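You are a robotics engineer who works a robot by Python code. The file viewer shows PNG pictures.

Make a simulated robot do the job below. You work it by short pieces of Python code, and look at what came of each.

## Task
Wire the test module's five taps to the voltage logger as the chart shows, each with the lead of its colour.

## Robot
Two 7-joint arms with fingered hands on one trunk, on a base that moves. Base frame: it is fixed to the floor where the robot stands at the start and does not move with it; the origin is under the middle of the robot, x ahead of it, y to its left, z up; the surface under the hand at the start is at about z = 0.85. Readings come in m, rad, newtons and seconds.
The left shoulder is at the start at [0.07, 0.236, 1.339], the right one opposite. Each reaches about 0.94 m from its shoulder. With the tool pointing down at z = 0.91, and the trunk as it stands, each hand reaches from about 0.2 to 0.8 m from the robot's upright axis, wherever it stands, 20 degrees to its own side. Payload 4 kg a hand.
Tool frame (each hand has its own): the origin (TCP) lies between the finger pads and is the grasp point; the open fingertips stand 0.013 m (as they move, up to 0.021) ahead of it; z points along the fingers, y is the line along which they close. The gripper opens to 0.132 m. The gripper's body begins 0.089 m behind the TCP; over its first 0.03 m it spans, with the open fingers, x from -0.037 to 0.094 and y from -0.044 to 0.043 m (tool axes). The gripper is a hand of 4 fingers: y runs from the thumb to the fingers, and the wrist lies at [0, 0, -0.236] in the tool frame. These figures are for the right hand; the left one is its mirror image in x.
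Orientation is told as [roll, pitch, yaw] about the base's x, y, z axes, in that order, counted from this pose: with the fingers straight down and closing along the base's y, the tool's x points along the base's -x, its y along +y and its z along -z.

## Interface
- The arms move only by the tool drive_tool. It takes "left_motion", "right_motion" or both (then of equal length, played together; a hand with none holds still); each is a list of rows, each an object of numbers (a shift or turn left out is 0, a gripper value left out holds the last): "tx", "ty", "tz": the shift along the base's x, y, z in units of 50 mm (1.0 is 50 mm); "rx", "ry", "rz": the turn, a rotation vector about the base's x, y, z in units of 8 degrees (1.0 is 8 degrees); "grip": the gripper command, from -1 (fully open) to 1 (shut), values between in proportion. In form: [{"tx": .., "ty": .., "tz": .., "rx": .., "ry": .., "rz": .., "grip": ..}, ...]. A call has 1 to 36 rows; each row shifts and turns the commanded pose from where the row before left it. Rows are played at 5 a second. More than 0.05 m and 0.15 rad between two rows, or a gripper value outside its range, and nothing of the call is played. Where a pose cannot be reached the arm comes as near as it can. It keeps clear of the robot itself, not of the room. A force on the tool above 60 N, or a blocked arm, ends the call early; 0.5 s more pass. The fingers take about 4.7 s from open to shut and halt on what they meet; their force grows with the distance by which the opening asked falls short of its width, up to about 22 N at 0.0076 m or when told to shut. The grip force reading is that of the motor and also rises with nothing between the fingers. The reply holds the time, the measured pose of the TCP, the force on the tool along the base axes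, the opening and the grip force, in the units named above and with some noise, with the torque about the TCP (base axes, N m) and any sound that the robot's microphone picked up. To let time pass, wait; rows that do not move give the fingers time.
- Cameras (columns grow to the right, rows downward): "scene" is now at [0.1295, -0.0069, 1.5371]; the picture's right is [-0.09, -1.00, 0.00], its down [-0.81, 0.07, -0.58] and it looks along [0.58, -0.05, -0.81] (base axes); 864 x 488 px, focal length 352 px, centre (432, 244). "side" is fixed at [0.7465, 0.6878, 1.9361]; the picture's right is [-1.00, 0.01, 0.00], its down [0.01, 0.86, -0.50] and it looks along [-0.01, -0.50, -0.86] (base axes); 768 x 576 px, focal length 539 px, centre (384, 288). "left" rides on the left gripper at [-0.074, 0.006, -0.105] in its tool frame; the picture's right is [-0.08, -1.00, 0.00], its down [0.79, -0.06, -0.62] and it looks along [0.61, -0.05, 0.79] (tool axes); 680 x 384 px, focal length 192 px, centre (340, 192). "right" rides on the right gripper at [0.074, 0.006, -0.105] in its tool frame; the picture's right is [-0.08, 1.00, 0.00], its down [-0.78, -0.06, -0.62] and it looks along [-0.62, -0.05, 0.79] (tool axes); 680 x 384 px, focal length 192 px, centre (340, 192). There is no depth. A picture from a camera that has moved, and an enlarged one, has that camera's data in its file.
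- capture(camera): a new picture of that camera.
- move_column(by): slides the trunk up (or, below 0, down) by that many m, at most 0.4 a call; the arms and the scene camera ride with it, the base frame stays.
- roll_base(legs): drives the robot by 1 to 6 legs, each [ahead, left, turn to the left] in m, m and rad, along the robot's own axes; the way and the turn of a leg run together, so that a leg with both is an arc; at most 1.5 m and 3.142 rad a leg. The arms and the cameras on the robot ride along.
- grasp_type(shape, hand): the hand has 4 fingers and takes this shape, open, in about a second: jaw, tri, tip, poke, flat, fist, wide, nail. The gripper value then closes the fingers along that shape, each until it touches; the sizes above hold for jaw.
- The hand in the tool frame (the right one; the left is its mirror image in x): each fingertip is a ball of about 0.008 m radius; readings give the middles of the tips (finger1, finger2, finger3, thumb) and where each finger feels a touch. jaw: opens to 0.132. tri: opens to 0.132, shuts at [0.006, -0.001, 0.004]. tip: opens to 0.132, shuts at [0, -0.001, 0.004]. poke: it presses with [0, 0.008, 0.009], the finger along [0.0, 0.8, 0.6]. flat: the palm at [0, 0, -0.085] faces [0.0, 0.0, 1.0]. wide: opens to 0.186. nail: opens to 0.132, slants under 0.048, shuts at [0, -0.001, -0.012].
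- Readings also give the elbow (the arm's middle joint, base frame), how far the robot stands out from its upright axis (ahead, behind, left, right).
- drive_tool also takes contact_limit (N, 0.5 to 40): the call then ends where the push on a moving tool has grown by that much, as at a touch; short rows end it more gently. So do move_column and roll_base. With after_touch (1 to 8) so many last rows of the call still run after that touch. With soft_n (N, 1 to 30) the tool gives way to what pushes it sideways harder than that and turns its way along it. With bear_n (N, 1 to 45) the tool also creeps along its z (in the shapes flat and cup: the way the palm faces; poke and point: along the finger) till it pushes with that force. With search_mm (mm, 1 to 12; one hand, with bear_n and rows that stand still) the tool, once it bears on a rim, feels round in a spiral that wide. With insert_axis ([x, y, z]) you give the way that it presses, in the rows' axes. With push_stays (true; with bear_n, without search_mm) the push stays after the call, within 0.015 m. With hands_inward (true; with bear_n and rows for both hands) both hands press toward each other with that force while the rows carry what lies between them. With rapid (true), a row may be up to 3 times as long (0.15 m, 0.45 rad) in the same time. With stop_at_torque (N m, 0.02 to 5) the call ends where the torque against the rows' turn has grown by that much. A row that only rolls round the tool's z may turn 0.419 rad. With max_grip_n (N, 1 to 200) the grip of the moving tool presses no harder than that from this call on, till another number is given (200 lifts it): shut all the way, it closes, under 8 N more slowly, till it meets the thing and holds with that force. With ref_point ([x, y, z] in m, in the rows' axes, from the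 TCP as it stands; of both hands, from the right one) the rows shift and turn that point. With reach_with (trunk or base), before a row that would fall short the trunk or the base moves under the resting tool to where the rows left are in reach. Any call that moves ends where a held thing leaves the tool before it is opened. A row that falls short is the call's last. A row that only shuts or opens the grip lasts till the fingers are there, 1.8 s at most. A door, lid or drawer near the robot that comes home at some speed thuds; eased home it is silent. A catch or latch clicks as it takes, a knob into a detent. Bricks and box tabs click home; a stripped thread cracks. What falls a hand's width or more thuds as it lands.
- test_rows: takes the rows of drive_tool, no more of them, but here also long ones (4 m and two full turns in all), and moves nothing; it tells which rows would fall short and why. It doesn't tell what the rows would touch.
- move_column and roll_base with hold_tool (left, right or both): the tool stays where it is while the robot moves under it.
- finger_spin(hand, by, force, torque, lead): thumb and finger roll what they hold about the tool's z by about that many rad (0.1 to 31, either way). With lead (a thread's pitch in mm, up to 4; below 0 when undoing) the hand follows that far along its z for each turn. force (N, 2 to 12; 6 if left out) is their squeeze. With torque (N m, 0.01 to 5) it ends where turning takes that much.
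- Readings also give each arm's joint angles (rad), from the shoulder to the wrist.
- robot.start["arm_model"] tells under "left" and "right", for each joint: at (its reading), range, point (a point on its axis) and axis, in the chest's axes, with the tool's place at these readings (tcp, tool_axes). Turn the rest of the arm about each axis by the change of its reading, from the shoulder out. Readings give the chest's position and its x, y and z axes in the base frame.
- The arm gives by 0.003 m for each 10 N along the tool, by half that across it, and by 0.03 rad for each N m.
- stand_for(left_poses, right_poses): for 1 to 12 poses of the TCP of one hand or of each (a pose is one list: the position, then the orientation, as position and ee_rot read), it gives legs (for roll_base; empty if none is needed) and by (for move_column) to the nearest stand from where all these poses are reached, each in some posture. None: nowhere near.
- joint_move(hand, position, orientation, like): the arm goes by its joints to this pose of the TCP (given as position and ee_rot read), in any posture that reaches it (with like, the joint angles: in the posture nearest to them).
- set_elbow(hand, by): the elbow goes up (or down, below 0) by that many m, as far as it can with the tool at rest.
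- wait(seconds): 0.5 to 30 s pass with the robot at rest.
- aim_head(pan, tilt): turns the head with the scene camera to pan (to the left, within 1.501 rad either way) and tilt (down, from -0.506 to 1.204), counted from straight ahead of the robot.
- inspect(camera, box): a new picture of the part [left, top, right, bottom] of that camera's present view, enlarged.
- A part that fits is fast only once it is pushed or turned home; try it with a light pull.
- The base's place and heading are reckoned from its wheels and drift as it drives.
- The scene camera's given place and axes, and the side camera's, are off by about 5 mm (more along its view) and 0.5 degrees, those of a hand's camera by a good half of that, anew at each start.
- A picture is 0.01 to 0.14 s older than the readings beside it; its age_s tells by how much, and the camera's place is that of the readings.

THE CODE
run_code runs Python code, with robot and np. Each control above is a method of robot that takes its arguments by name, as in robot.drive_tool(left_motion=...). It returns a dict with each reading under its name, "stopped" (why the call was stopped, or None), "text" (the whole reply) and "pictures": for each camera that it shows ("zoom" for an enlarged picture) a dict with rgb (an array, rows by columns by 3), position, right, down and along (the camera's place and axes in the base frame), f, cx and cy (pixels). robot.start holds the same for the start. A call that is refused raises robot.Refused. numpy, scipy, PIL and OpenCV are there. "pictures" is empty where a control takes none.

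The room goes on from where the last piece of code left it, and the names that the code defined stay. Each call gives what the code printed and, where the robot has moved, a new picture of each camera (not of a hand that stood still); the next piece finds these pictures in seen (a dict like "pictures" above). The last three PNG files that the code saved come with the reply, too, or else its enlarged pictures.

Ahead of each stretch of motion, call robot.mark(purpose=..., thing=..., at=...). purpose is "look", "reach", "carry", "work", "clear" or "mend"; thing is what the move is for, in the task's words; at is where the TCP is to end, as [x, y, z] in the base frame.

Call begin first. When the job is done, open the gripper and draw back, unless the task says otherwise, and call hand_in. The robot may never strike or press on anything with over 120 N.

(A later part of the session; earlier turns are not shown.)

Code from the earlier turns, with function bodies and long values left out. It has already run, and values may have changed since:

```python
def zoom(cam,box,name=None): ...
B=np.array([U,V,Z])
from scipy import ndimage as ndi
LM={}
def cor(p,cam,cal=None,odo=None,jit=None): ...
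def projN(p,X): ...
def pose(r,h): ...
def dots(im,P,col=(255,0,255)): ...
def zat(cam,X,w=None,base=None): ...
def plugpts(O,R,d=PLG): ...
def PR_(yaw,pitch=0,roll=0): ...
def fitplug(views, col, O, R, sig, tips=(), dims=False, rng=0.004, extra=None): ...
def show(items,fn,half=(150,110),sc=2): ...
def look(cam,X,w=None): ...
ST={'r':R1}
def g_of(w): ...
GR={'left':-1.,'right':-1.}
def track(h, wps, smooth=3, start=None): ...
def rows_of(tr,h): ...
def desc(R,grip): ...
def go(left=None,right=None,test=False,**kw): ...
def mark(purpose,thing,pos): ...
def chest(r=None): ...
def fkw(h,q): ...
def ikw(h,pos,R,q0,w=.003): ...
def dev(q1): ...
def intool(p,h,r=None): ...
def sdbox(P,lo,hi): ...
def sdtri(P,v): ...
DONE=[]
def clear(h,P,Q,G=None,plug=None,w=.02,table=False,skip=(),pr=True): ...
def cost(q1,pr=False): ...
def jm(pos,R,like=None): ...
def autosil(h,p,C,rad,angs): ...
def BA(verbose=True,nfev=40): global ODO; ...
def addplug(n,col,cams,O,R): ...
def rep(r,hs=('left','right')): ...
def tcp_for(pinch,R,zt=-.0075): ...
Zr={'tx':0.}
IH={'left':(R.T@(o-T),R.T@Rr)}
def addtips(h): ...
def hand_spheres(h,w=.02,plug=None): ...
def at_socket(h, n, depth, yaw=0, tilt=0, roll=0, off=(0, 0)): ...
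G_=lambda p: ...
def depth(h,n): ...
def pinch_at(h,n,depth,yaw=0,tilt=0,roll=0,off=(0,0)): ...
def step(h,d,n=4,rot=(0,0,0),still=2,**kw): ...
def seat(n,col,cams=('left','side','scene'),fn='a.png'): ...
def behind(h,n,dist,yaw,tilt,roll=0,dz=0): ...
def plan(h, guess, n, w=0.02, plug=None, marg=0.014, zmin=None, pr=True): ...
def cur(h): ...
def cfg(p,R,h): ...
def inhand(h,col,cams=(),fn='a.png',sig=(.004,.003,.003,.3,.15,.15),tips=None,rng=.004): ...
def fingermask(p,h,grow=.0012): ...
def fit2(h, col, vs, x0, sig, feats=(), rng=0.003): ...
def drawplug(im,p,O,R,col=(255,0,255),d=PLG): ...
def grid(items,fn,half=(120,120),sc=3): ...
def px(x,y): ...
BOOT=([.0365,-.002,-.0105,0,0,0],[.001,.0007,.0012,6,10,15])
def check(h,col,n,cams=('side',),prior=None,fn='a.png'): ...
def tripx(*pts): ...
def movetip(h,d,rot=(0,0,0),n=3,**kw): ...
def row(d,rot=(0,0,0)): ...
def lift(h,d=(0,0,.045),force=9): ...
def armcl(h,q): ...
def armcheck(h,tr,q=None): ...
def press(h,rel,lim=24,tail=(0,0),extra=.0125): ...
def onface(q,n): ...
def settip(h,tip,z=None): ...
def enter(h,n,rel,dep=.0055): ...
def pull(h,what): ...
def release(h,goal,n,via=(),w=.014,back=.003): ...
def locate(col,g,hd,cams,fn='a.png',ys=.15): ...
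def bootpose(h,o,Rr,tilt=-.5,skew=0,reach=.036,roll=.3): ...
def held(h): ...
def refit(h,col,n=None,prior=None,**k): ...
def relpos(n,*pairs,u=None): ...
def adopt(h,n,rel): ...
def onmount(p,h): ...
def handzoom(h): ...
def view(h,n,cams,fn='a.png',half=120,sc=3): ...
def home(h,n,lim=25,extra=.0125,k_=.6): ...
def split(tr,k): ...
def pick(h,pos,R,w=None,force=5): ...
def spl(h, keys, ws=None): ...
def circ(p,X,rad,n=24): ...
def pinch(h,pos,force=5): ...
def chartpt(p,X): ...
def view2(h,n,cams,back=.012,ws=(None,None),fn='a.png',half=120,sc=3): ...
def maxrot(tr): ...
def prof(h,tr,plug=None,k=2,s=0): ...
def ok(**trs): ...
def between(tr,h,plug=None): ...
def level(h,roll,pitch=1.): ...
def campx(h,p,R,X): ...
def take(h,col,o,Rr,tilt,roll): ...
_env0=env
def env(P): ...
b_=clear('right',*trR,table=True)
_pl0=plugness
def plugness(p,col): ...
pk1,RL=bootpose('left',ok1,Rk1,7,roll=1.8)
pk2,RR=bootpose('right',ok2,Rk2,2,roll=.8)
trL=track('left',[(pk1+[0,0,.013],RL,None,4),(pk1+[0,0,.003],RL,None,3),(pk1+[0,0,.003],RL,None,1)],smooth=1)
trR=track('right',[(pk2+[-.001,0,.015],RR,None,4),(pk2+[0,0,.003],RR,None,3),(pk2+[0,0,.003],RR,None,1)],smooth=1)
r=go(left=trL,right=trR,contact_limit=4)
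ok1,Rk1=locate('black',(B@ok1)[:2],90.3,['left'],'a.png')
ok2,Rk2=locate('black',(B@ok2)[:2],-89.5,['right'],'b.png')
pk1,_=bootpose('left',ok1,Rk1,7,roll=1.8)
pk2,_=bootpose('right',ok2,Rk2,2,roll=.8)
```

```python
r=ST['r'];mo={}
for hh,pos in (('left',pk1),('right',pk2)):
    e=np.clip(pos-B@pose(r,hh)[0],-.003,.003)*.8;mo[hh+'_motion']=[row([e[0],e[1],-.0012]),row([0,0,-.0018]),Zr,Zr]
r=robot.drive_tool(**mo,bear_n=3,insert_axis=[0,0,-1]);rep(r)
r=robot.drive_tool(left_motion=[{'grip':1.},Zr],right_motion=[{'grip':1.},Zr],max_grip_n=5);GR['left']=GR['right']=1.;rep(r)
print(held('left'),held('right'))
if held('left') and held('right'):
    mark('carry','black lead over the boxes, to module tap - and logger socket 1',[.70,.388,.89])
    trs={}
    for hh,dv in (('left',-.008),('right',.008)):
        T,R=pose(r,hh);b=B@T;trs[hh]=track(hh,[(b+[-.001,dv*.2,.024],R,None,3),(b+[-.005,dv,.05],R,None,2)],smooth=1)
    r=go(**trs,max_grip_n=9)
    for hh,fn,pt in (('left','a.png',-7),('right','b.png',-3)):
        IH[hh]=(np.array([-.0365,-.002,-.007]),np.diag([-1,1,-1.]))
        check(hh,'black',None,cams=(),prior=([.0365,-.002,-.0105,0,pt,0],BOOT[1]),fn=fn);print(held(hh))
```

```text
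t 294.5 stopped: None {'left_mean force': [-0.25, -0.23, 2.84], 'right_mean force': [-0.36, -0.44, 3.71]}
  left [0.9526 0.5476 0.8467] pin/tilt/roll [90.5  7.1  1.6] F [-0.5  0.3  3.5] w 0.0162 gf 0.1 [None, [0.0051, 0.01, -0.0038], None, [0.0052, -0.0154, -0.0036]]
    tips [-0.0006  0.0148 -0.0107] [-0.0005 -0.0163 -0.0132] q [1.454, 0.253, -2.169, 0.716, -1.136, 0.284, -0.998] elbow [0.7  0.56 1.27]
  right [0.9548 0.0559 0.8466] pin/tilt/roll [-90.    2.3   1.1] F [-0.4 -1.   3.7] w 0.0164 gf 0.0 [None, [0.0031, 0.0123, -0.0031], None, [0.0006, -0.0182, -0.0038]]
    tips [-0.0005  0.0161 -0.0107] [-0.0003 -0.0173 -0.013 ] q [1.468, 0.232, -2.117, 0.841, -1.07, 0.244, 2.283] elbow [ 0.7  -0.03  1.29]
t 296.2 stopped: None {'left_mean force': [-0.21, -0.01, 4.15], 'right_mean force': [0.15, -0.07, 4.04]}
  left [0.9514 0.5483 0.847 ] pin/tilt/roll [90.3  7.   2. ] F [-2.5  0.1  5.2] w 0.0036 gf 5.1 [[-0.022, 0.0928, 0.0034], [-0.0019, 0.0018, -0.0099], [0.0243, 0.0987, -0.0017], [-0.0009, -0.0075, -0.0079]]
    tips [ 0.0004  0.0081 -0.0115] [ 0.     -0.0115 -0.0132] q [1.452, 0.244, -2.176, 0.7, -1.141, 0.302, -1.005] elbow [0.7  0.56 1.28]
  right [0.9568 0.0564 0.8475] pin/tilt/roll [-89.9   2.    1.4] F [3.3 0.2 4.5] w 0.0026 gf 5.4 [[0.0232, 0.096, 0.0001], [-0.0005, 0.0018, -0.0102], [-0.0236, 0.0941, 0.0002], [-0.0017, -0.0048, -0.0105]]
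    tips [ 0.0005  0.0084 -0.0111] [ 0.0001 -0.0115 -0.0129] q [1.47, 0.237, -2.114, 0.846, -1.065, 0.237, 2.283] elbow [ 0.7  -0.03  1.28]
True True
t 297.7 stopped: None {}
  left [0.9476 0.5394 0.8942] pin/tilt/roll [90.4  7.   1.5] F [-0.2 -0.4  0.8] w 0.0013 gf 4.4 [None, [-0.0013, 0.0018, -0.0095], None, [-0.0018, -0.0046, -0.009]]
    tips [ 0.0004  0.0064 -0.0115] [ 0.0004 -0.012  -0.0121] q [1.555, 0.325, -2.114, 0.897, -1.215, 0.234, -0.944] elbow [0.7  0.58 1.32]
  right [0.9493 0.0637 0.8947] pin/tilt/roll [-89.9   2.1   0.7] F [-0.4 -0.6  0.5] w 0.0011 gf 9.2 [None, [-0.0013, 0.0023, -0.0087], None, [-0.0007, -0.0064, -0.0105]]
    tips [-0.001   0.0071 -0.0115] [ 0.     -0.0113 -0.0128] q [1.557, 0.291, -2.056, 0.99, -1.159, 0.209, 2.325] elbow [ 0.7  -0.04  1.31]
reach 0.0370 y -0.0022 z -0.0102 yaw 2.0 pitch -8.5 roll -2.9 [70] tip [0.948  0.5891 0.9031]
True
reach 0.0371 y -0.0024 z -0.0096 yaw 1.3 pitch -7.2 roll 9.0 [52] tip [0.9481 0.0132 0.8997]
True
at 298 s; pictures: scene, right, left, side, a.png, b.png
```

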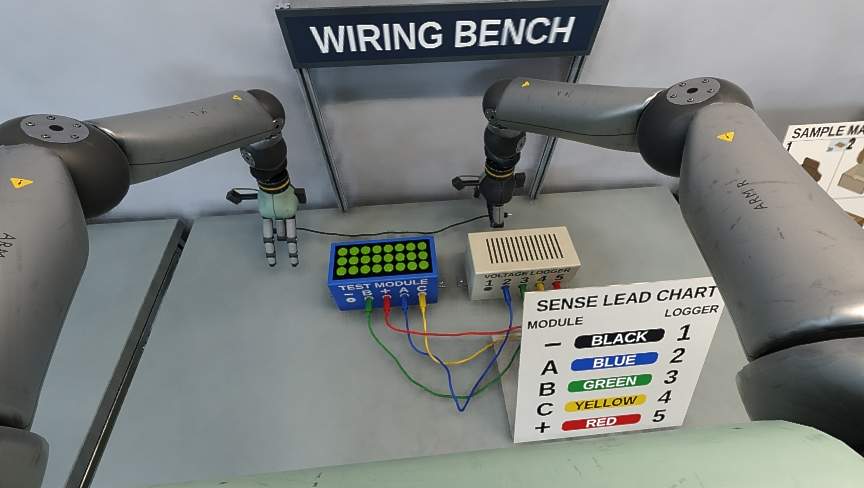

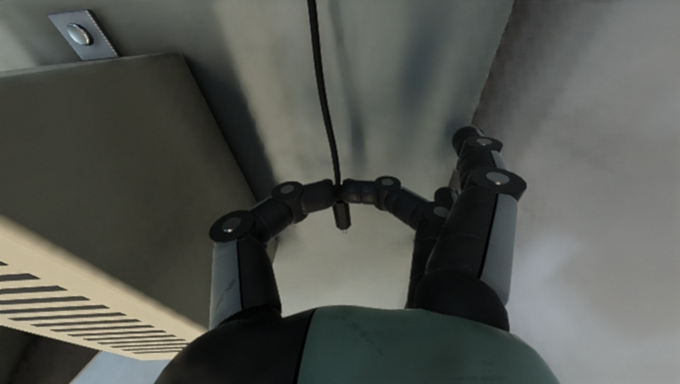

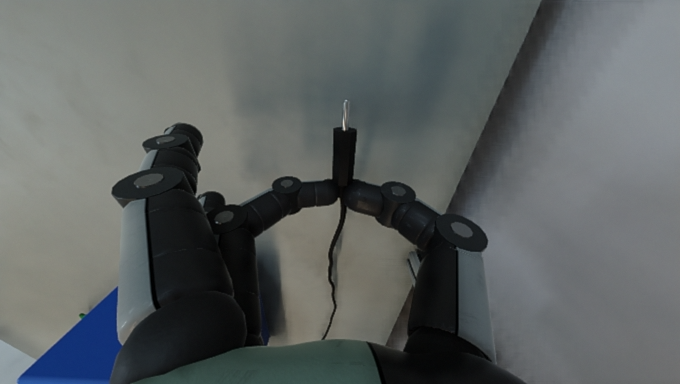

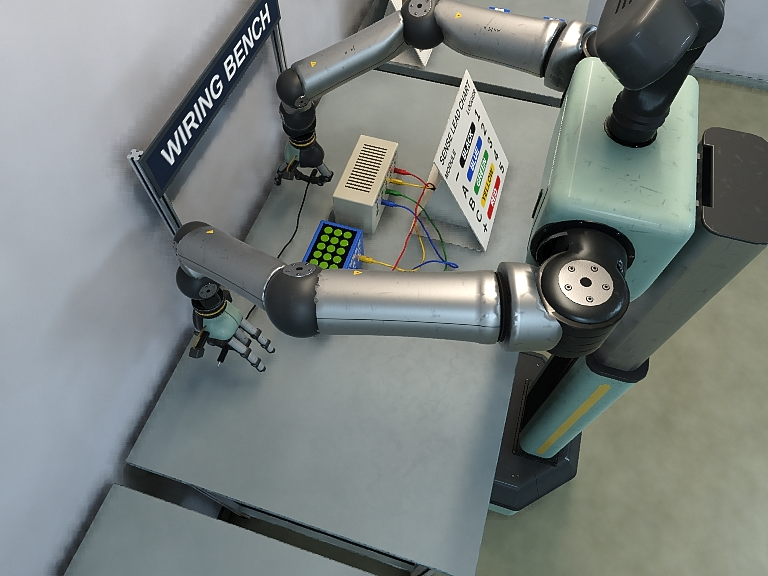

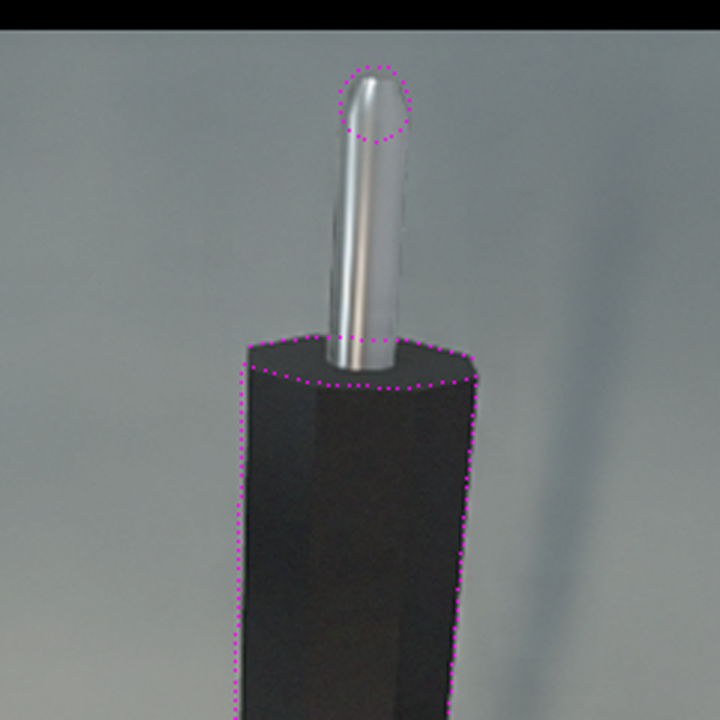

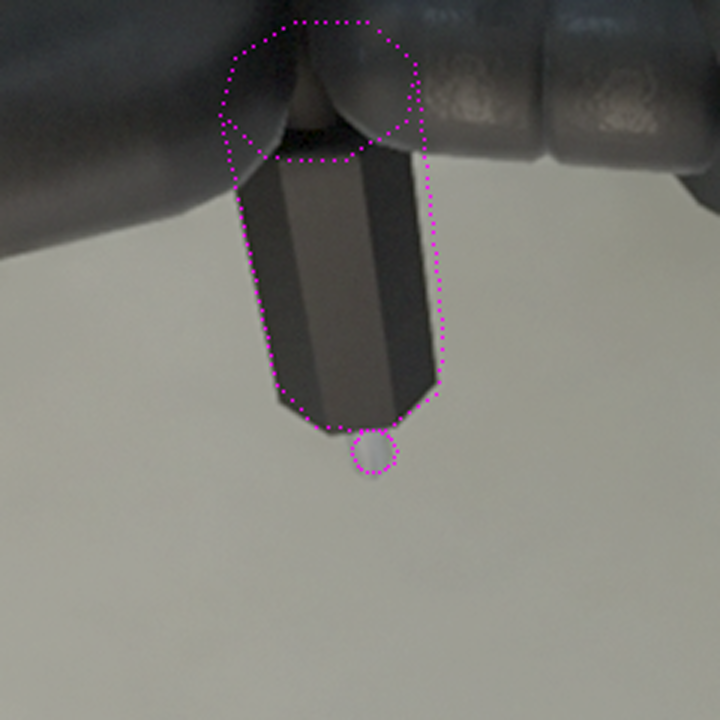

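```python
cL=cur('left');cR=cur('right')
kL=[[0,*cL],[4,.935,.532,.98,88,6,1],[9,.885,.527,1.085,80,5,0],[14,.80,.524,1.105,66,5,0],[19,.72,.51,1.07,48,6,-3],[24,.678,.455,.985,24,8,-9],[30,.672,.405,.915,4,10,-15],[31,.672,.405,.915,4,10,-15]]
kR=[[0,*cR],[4,.94,.068,.98,-88,2,1],[9,.888,.07,1.085,-80,2,0],[14,.81,.078,1.105,-66,2,0],[19,.742,.10,1.08,-48,3,-1],[24,.712,.132,1.015,-27,4,-2],[30,.702,.145,.96,-12,5,-3],[31,.702,.145,.96,-12,5,-3]]
trL=track('left',spl('left',kL),smooth=1);trR=track('right',spl('right',kR),smooth=1)
for hh,tr in (('left',trL),('right',trR)):
    clear(hh,*tr,plug=IH[hh],table=True);armcheck(hh,tr);prof(hh,tr,IH[hh]);print(maxrot(tr))
for i in range(0,32,3):
    a,b=B@trL[0][i],B@trR[0][i];d=np.linalg.norm(a-b);print(i,round(d,3),'mid u %.3f low z %.3f'%((a[0]+b[0])/2,(a[2]+b[2])/2+.01-np.sqrt(3*d*(.512-d)/8)))
print(campx('right',B@trR[0][-1],trR[1][-1],LM['-']));ok(left=trL,right=trR)
```

```text
left clear {}
arm clearance 0.044 ik err 0.000 [ 1.58  0.87 -2.09  2.33 -0.87 -0.47 -1.78] elbow [0.6075 0.7462 1.3214]
0.0926442728671078
right clear {'module': (0.0026, 'idle', 27), 'logger': (0.0065, 'pin', 31), 'board': (0.0224, 'palm', 24)}
arm clearance 0.042 ik err 0.000 [ 1.75  0.44 -1.99  2.15 -1.27 -0.12  1.88] elbow [ 0.6874 -0.0939  1.3781]
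   26 {'module': (0.0137, 'idle')}
   28 {'module': (0.0027, 'idle'), 'logger': (0.0119, 'pin')}
   30 {'module': (0.0072, 'idle'), 'logger': (0.0065, 'pin')}
0.07927356731291238
0 0.476 mid u 0.948 low z 0.824
3 0.466 mid u 0.942 low z 0.879
6 0.461 mid u 0.923 low z 0.945
9 0.457 mid u 0.886 low z 0.998
12 0.452 mid u 0.839 low z 1.010
15 0.442 mid u 0.789 low z 1.005
18 0.42 mid u 0.742 low z 0.973
21 0.38 mid u 0.712 low z 0.921
24 0.326 mid u 0.695 low z 0.859
27 0.286 mid u 0.689 low z 0.814
30 0.266 mid u 0.687 low z 0.791
[657. 126.]
31 every row is in reach
at 298 s; pictures: scene, side
```

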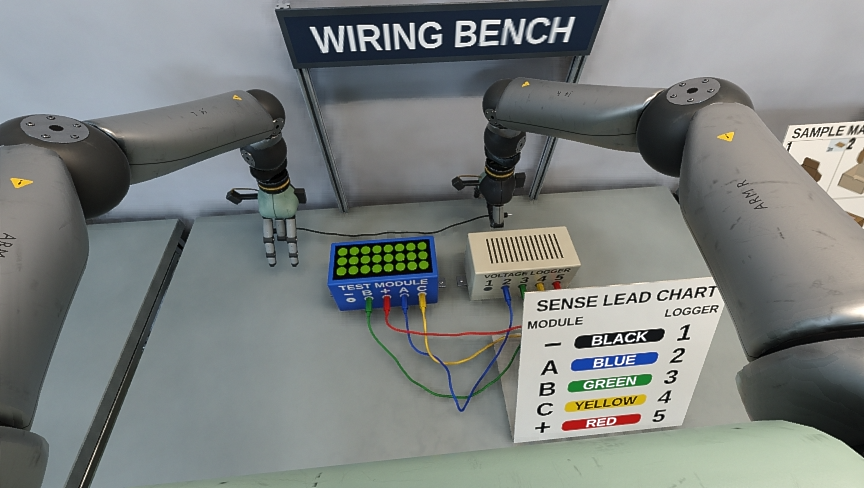

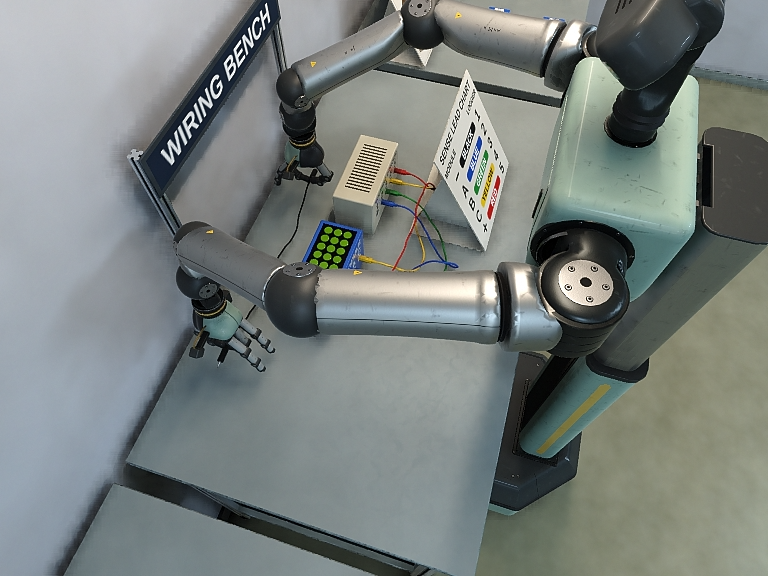

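```python
kL=[[0,*cL],[4,.935,.532,.98,88,6,1],[9,.885,.527,1.085,80,5,0],[14,.795,.522,1.108,63,5,0],[19,.705,.50,1.07,40,6,-3],[24,.662,.45,.985,16,8,-9],[30,.668,.402,.915,2,10,-15],[31,.668,.402,.915,2,10,-15]]
kR=[[0,*cR],[4,.94,.068,.98,-88,2,1],[9,.888,.07,1.085,-80,2,0],[14,.81,.08,1.108,-63,2,0],[19,.738,.112,1.085,-40,2,0],[24,.70,.145,1.03,-17,3,0],[30,.693,.15,.975,-3,3,0],[31,.693,.15,.975,-3,3,0]]
trL=track('left',spl('left',kL),smooth=1);trR=track('right',spl('right',kR),smooth=1);m=9
for hh,tr in (('left',trL),('right',trR)):
    b_=clear(hh,*tr,plug=IH[hh],table=True);armcheck(hh,tr);m=min(m,min(v[0] for v in b_.values()))
print(campx('right',B@trR[0][-1],trR[1][-1],LM['-']),m)
if m>.012 and ok(left=trL,right=trR):
    r=go(left=trL,right=trR,max_grip_n=13)
    check('left','black','-',cams=(),fn='a.png');check('right','black','1',cams=(),fn='b.png');print(held('left'),held('right'))
    p2=zoom('scene',[300,260,540,440],'c.png')
```

```text
left clear {}
arm clearance 0.044 ik err 0.000 [ 1.57  0.87 -2.08  2.34 -0.87 -0.47 -1.81] elbow [0.6077 0.7459 1.3195]
right clear {'module': (0.0283, 'idle', 28), 'logger': (0.0208, 'pin', 31), 'board': (0.0143, 'palm', 25)}
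arm clearance 0.042 ik err 0.000 [ 1.77  0.5  -1.97  2.2  -1.24 -0.09  1.71] elbow [ 0.6783 -0.1139  1.3845]
[567. 161.] 0.0143
31 every row is in reach
t 304.9 stopped: None {}
  left [0.6657 0.4032 0.914 ] pin/tilt/roll [  1.9  10.2 -15.1] F [ 1.3 -0.2 -0.5] w 0.0005 gf 6.1 [None, [-0.0016, 0.0022, -0.0087], None, [-0.0009, -0.0054, -0.0088]]
    tips [ 0.0004  0.0064 -0.0115] [ 0.0004 -0.012  -0.0121] q [1.63, 0.85, -2.157, 2.351, -0.826, -0.471, -1.799] elbow [0.61 0.74 1.33]
  right [0.6932 0.1499 0.9763] pin/tilt/roll [-3.2  2.8  0.2] F [ 0.3  1.  -0.2] w 0.0002 gf 5.0 [None, [-0.0011, 0.0018, -0.0082], None, [-0.0015, -0.0039, -0.009]]
    tips [-0.0004  0.0064 -0.0098] [ 0.0004 -0.0108 -0.0118] q [1.908, 0.445, -2.129, 2.218, -1.073, -0.042, 1.747] elbow [ 0.67 -0.1   1.43]
reach 0.0370 y -0.0022 z -0.0102 yaw 2.2 pitch -8.0 roll -3.0 [70] tip [0.7147 0.4076 0.9256]
  tip in socket (mm) [-41.6  19.   25.6] pinch [-92.5  15.   24.3] torque [0.   0.02 0.  ]
reach 0.0372 y -0.0018 z -0.0094 yaw 0.6 pitch -9.7 roll 12.1 [51] tip [0.7435 0.1458 0.9795]
  tip in socket (mm) [-13.2  37.5  79.7] pinch [-64.   39.8  85.8] torque [ 0.   -0.01  0.  ]
True True
at 305 s; pictures: scene, right, left, side, a.png, b.png, c.png
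```

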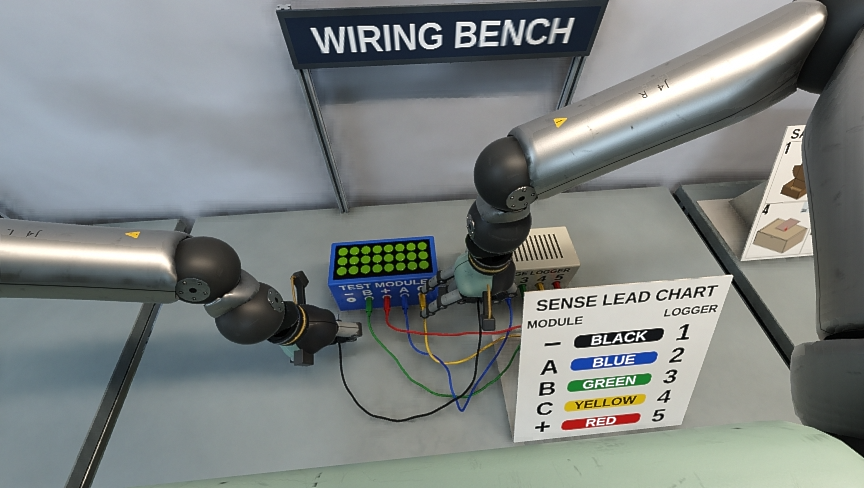

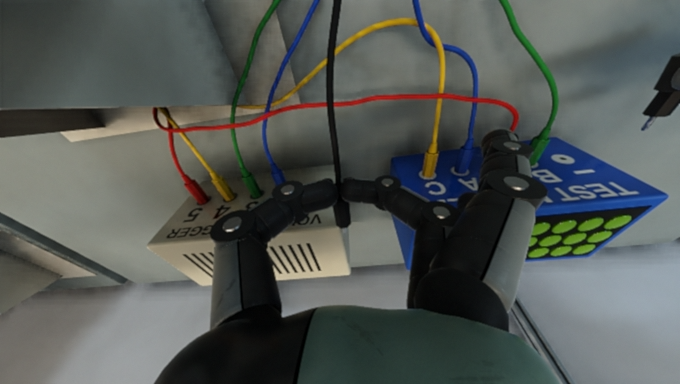

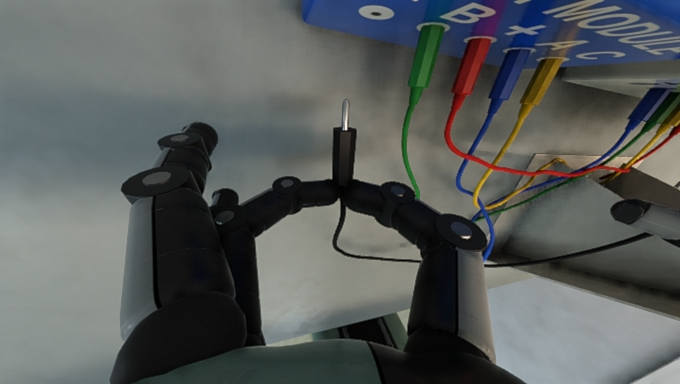

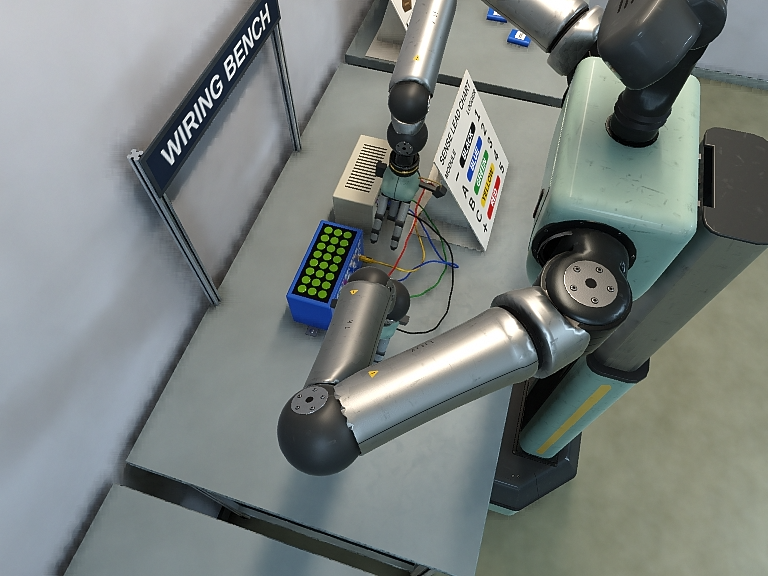

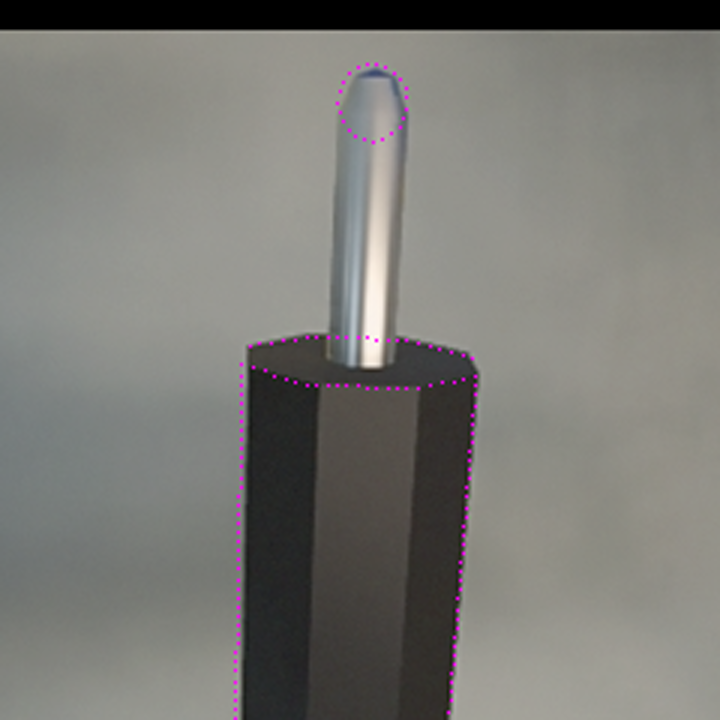

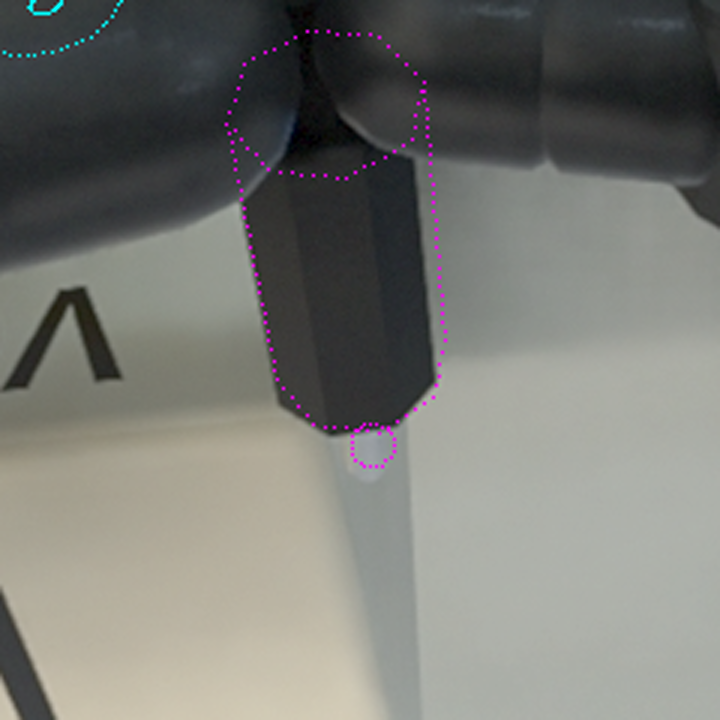

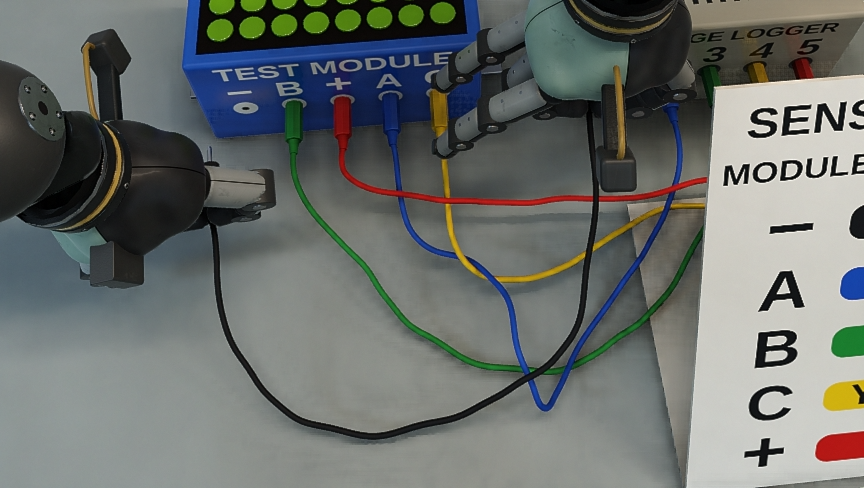

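```python
h='left';hd,tl=level(h,-17,1.5);print(hd,tl)
c=cur(h);pP,RP=at_socket(h,'-',-.0045,hd,tl,-17,off=(0,.003));gP=cfg(pP,RP,h);print(gP)
keys=[[0,*c],[4,.684,gP[1]+.003,.896,hd+1,tl,-16.5],[6,.694,gP[1],gP[2]+.001,*gP[3:]],[9,*gP],[10,*gP]]
tr=track(h,spl(h,keys),smooth=1);b_=clear(h,*tr,plug=IH[h],table=True)
mark('carry','black plug to module tap -',pP)
if min(v[0] for v in b_.values())>0 and ok(left=tr):
    r=go(left=tr,max_grip_n=13)
    view2(h,'-',('scene','right'),back=.003,half=72,sc=5)
```

```text
-2.719692856159289 10.2866290303757
[np.float64(0.702626075314633), np.float64(0.38770730720291413), np.float64(0.8913421485323657), np.float64(-2.7), np.float64(10.3), np.float64(-17.0)]
left clear {'module': (0.0047, 'pin', 10), 'plugB': (0.0072, 'thumb', 10), 'table': (0.0041, 'idle', 9)}
10 every row is in reach
t 307.3 stopped: None {}
  left [0.7036 0.3872 0.8924] pin/tilt/roll [ -2.5  10.4 -16.9] F [-0.6 -0.3  0.2] w 0.0004 gf 5.9 [None, [-0.0014, 0.0015, -0.0093], None, [-0.001, -0.0052, -0.0089]]
    tips [ 0.0004  0.0064 -0.0115] [ 0.0005 -0.0106 -0.0116] q [1.571, 0.806, -2.136, 2.19, -0.735, -0.386, -1.979] elbow [0.62 0.73 1.32]
  tip in socket (mm) [-3.5 -0.3  4.1] pinch [-54.5  -0.6   2.7] torque [-0.03 -0.02 -0.01]
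at 307 s; pictures: scene, left, side, a.png
```

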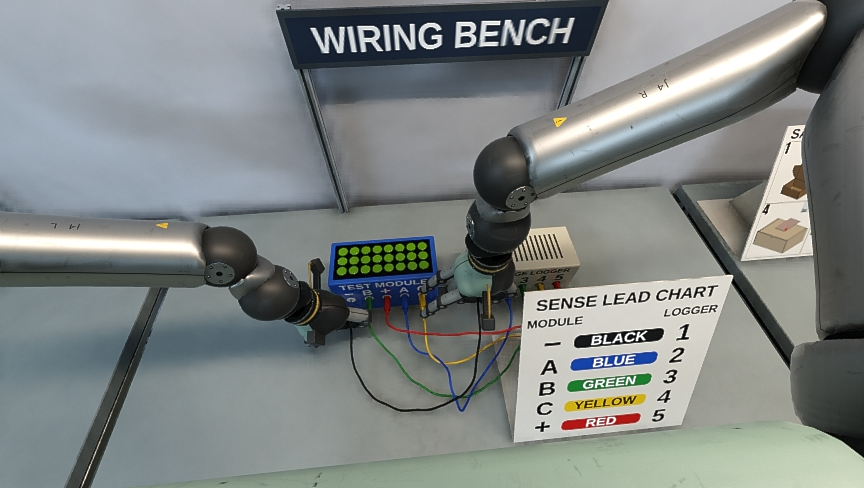

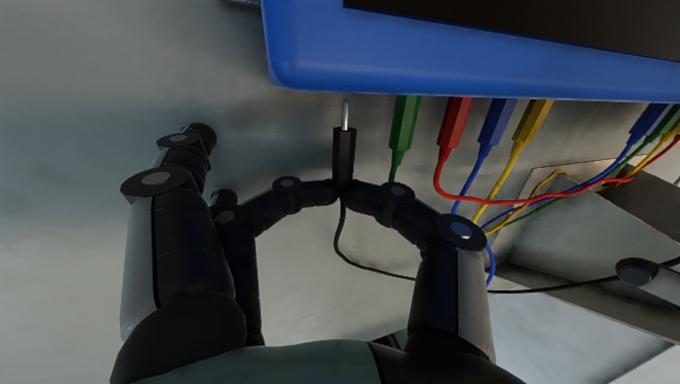

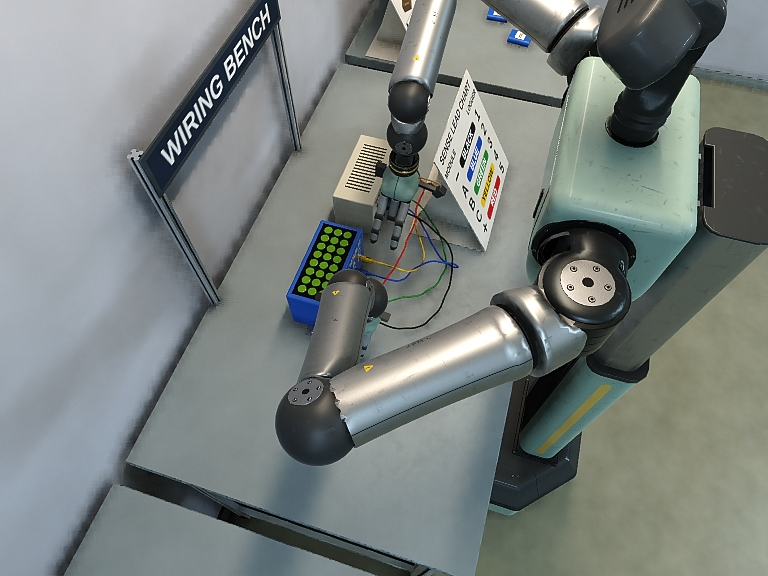

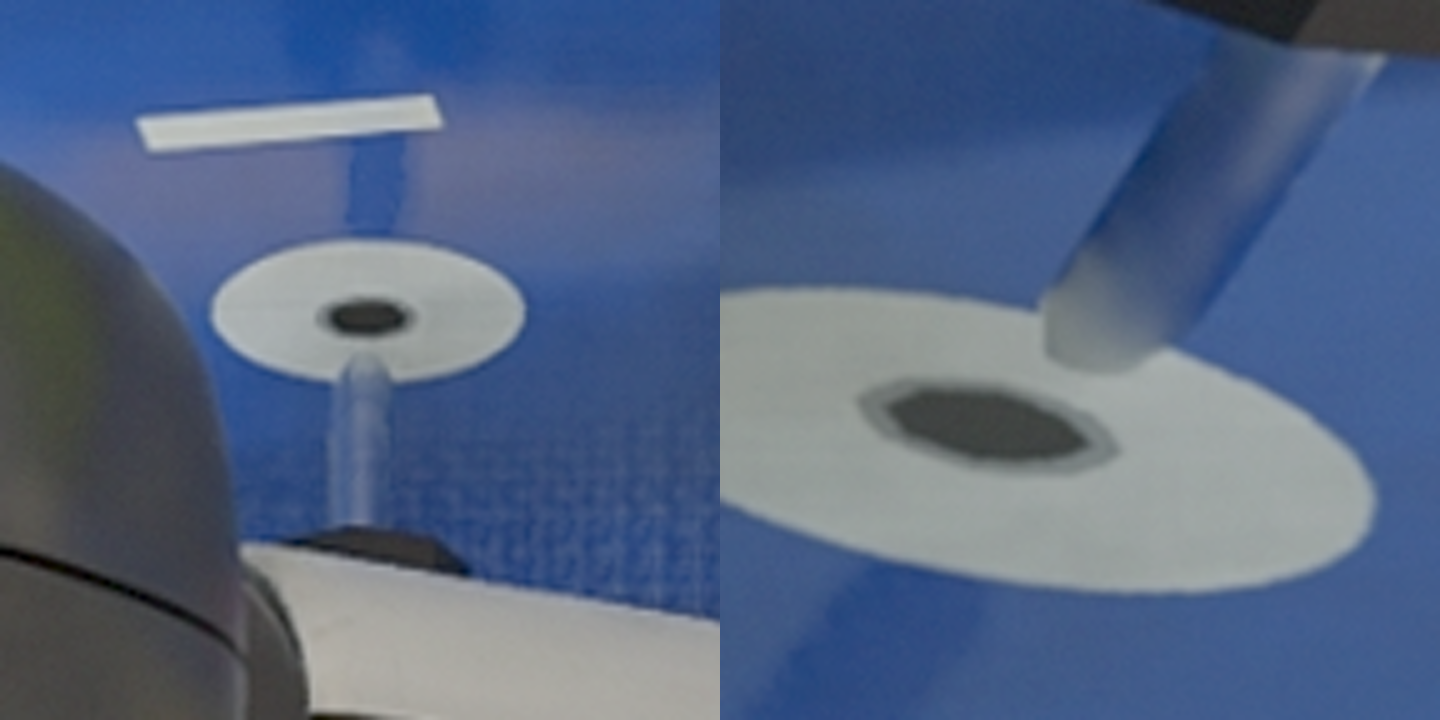

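```python
def home2(h,n,lat=(0,.0015),lim=25,extra=.0115):
    T,R=pose(ST['r'],h);O,Rp=IH[h];d=B@(T+R@(O+Rp[:,0]*.014)-LM[n])
    F=(B@np.array(ST['r'][h+'_contact_force']))[0];go_=.014-d[0]+extra+F*.00056
    rows=[{**row([go_/13,lat[0]/13,lat[1]/13]),'grip':1.}]*13+[Zr]*2
    r=robot.drive_tool(**{h+'_motion':rows},contact_limit=lim,max_grip_n=13);rep(r,[h]);depth(h,n);return r
rel=relpos('-',((364,357),(368,317)),((1093,355),(988,425)));adopt(h,'-',rel)
if np.hypot(*rel[1:])<.003:
    mark('work','black plug into module tap -',B@pose(ST['r'],h)[0]+[.018,0,0])
    d=enter(h,'-',rel*[1,.8,.7])
    if d[0]>.0025:
        r=home2(h,'-',(.0005,.0018))
view2(h,'-',('scene','right'),back=.008,half=180,sc=2)
```

```text
tip from socket (mm) [-3.5 -0.2  1.6] [0.0001, 0.0001]
plug heading/pitch [ 0.4166 -1.3057] [-0.0363 -0.0001 -0.0033]
t 309.4 stopped: None {}
  left [0.7107 0.3872 0.8904] pin/tilt/roll [ -2.5  10.2 -16.9] F [-2.3 -0.1 -0.2] w 0.0007 gf 5.1 [None, [-0.0011, 0.0019, -0.0093], None, [-0.003, -0.0052, -0.0072]]
    tips [ 0.0004  0.0064 -0.0115] [ 0.0005 -0.0106 -0.0116] q [1.571, 0.803, -2.131, 2.166, -0.735, -0.365, -1.991] elbow [0.62 0.73 1.32]
  tip in socket (mm) [ 3.6 -0.3 -0.6] pinch [-47.4  -0.6   0.7] torque [ 0.04 -0.02  0.01]
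t 312.9 stopped: None {'left_mean force': [-19.79, 5.63, 0.27], 'right_mean force': [-0.13, -0.48, 0.01], 'heard': 'snap'}
  left [0.721  0.3882 0.8915] pin/tilt/roll [ -2.9   9.8 -16.7] F [-21.   -1.6  -0.1] w 0.0009 gf 4.7 [None, [-0.0021, 0.0023, -0.0084], None, [-0.0043, -0.0055, -0.0046]]
    tips [ 0.0004  0.0064 -0.0115] [ 0.0005 -0.0106 -0.0116] q [1.573, 0.787, -2.119, 2.119, -0.742, -0.318, -2.007] elbow [0.62 0.73 1.32]
  tip in socket (mm) [13.9  0.3  0.2] pinch [-37.    0.4   1.8] torque [ 0.02 -0.11 -0.07]
  tip in socket (mm) [13.9  0.3  0.2] pinch [-37.    0.4   1.8] torque [ 0.02 -0.11 -0.07]
at 313 s; pictures: scene, left, side, a.png
```

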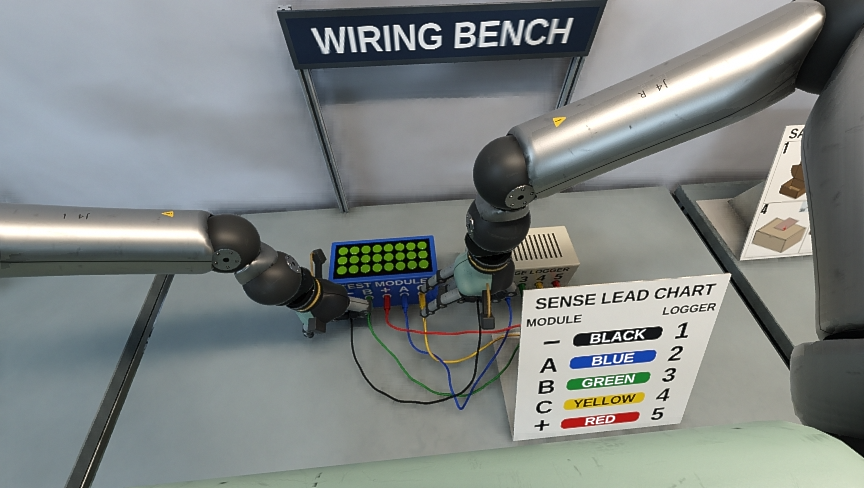

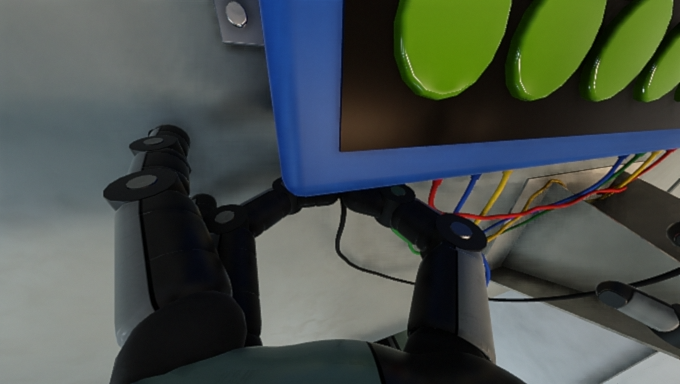

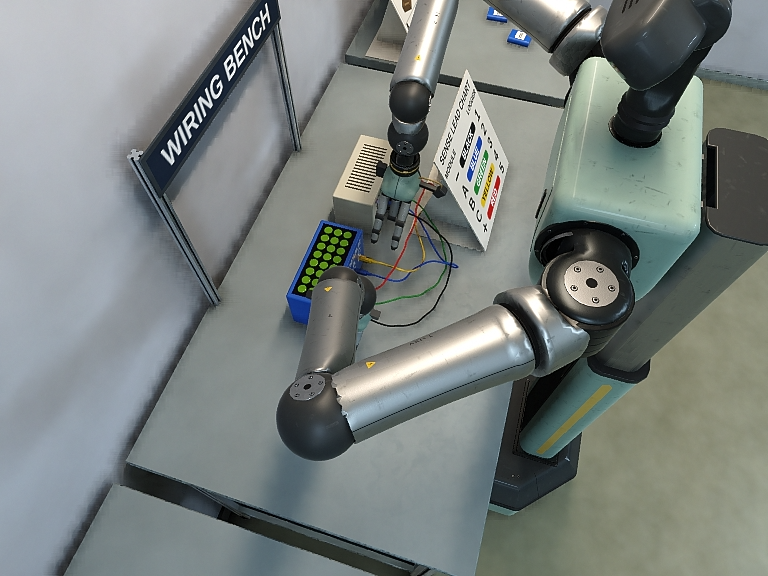

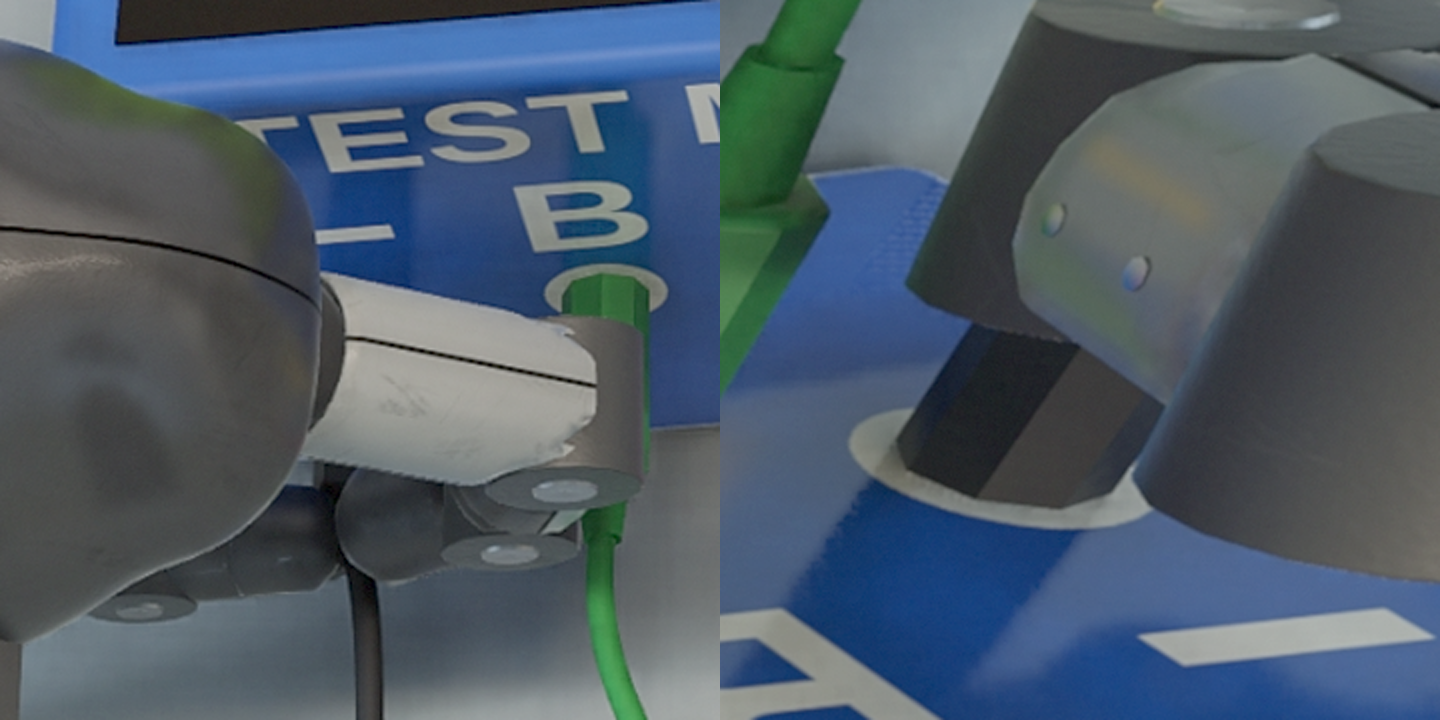

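```python
f=pull('left','black plug in module tap -')
if f>1.5: DONE.append('-')
check('right','black','1',cams=('side',),prior=([.037,-.0024,-.0098,1,-7,0],[.0008,.0005,.0005,4,6,2]),fn='a.png')
p2=zoom('right',[120,40,460,230],'b.png')
```

```text
t 314.6 stopped: None {'left_mean force': [2.29, -0.41, -0.37], 'right_mean force': [-0.17, 0.36, -0.23]}
  left [0.7203 0.3883 0.893 ] pin/tilt/roll [ -2.4  10.4 -16.8] F [ 3.3  0.2 -0.4] w 0.0 gf 6.7 [None, [-0.0009, 0.002, -0.0066], None, [-0.001, -0.004, -0.0083]]
    tips [ 0.0001  0.0067 -0.0099] [ 0.0005 -0.0106 -0.0116] q [1.593, 0.792, -2.142, 2.152, -0.73, -0.346, -1.983] elbow [0.62 0.73 1.32]
pull [ 2.3041  0.3217 -0.37  ]
reach 0.0380 y -0.0025 z -0.0095 yaw 0.7 pitch -10.7 roll -0.2 [50, 1] tip [0.7445 0.146  0.9801]
  tip in socket (mm) [-12.2  37.7  80.2] pinch [-63.6  39.9  87.4] torque [-0.01 -0.01 -0.01]
at 315 s; pictures: scene, side, a.png, b.png
```

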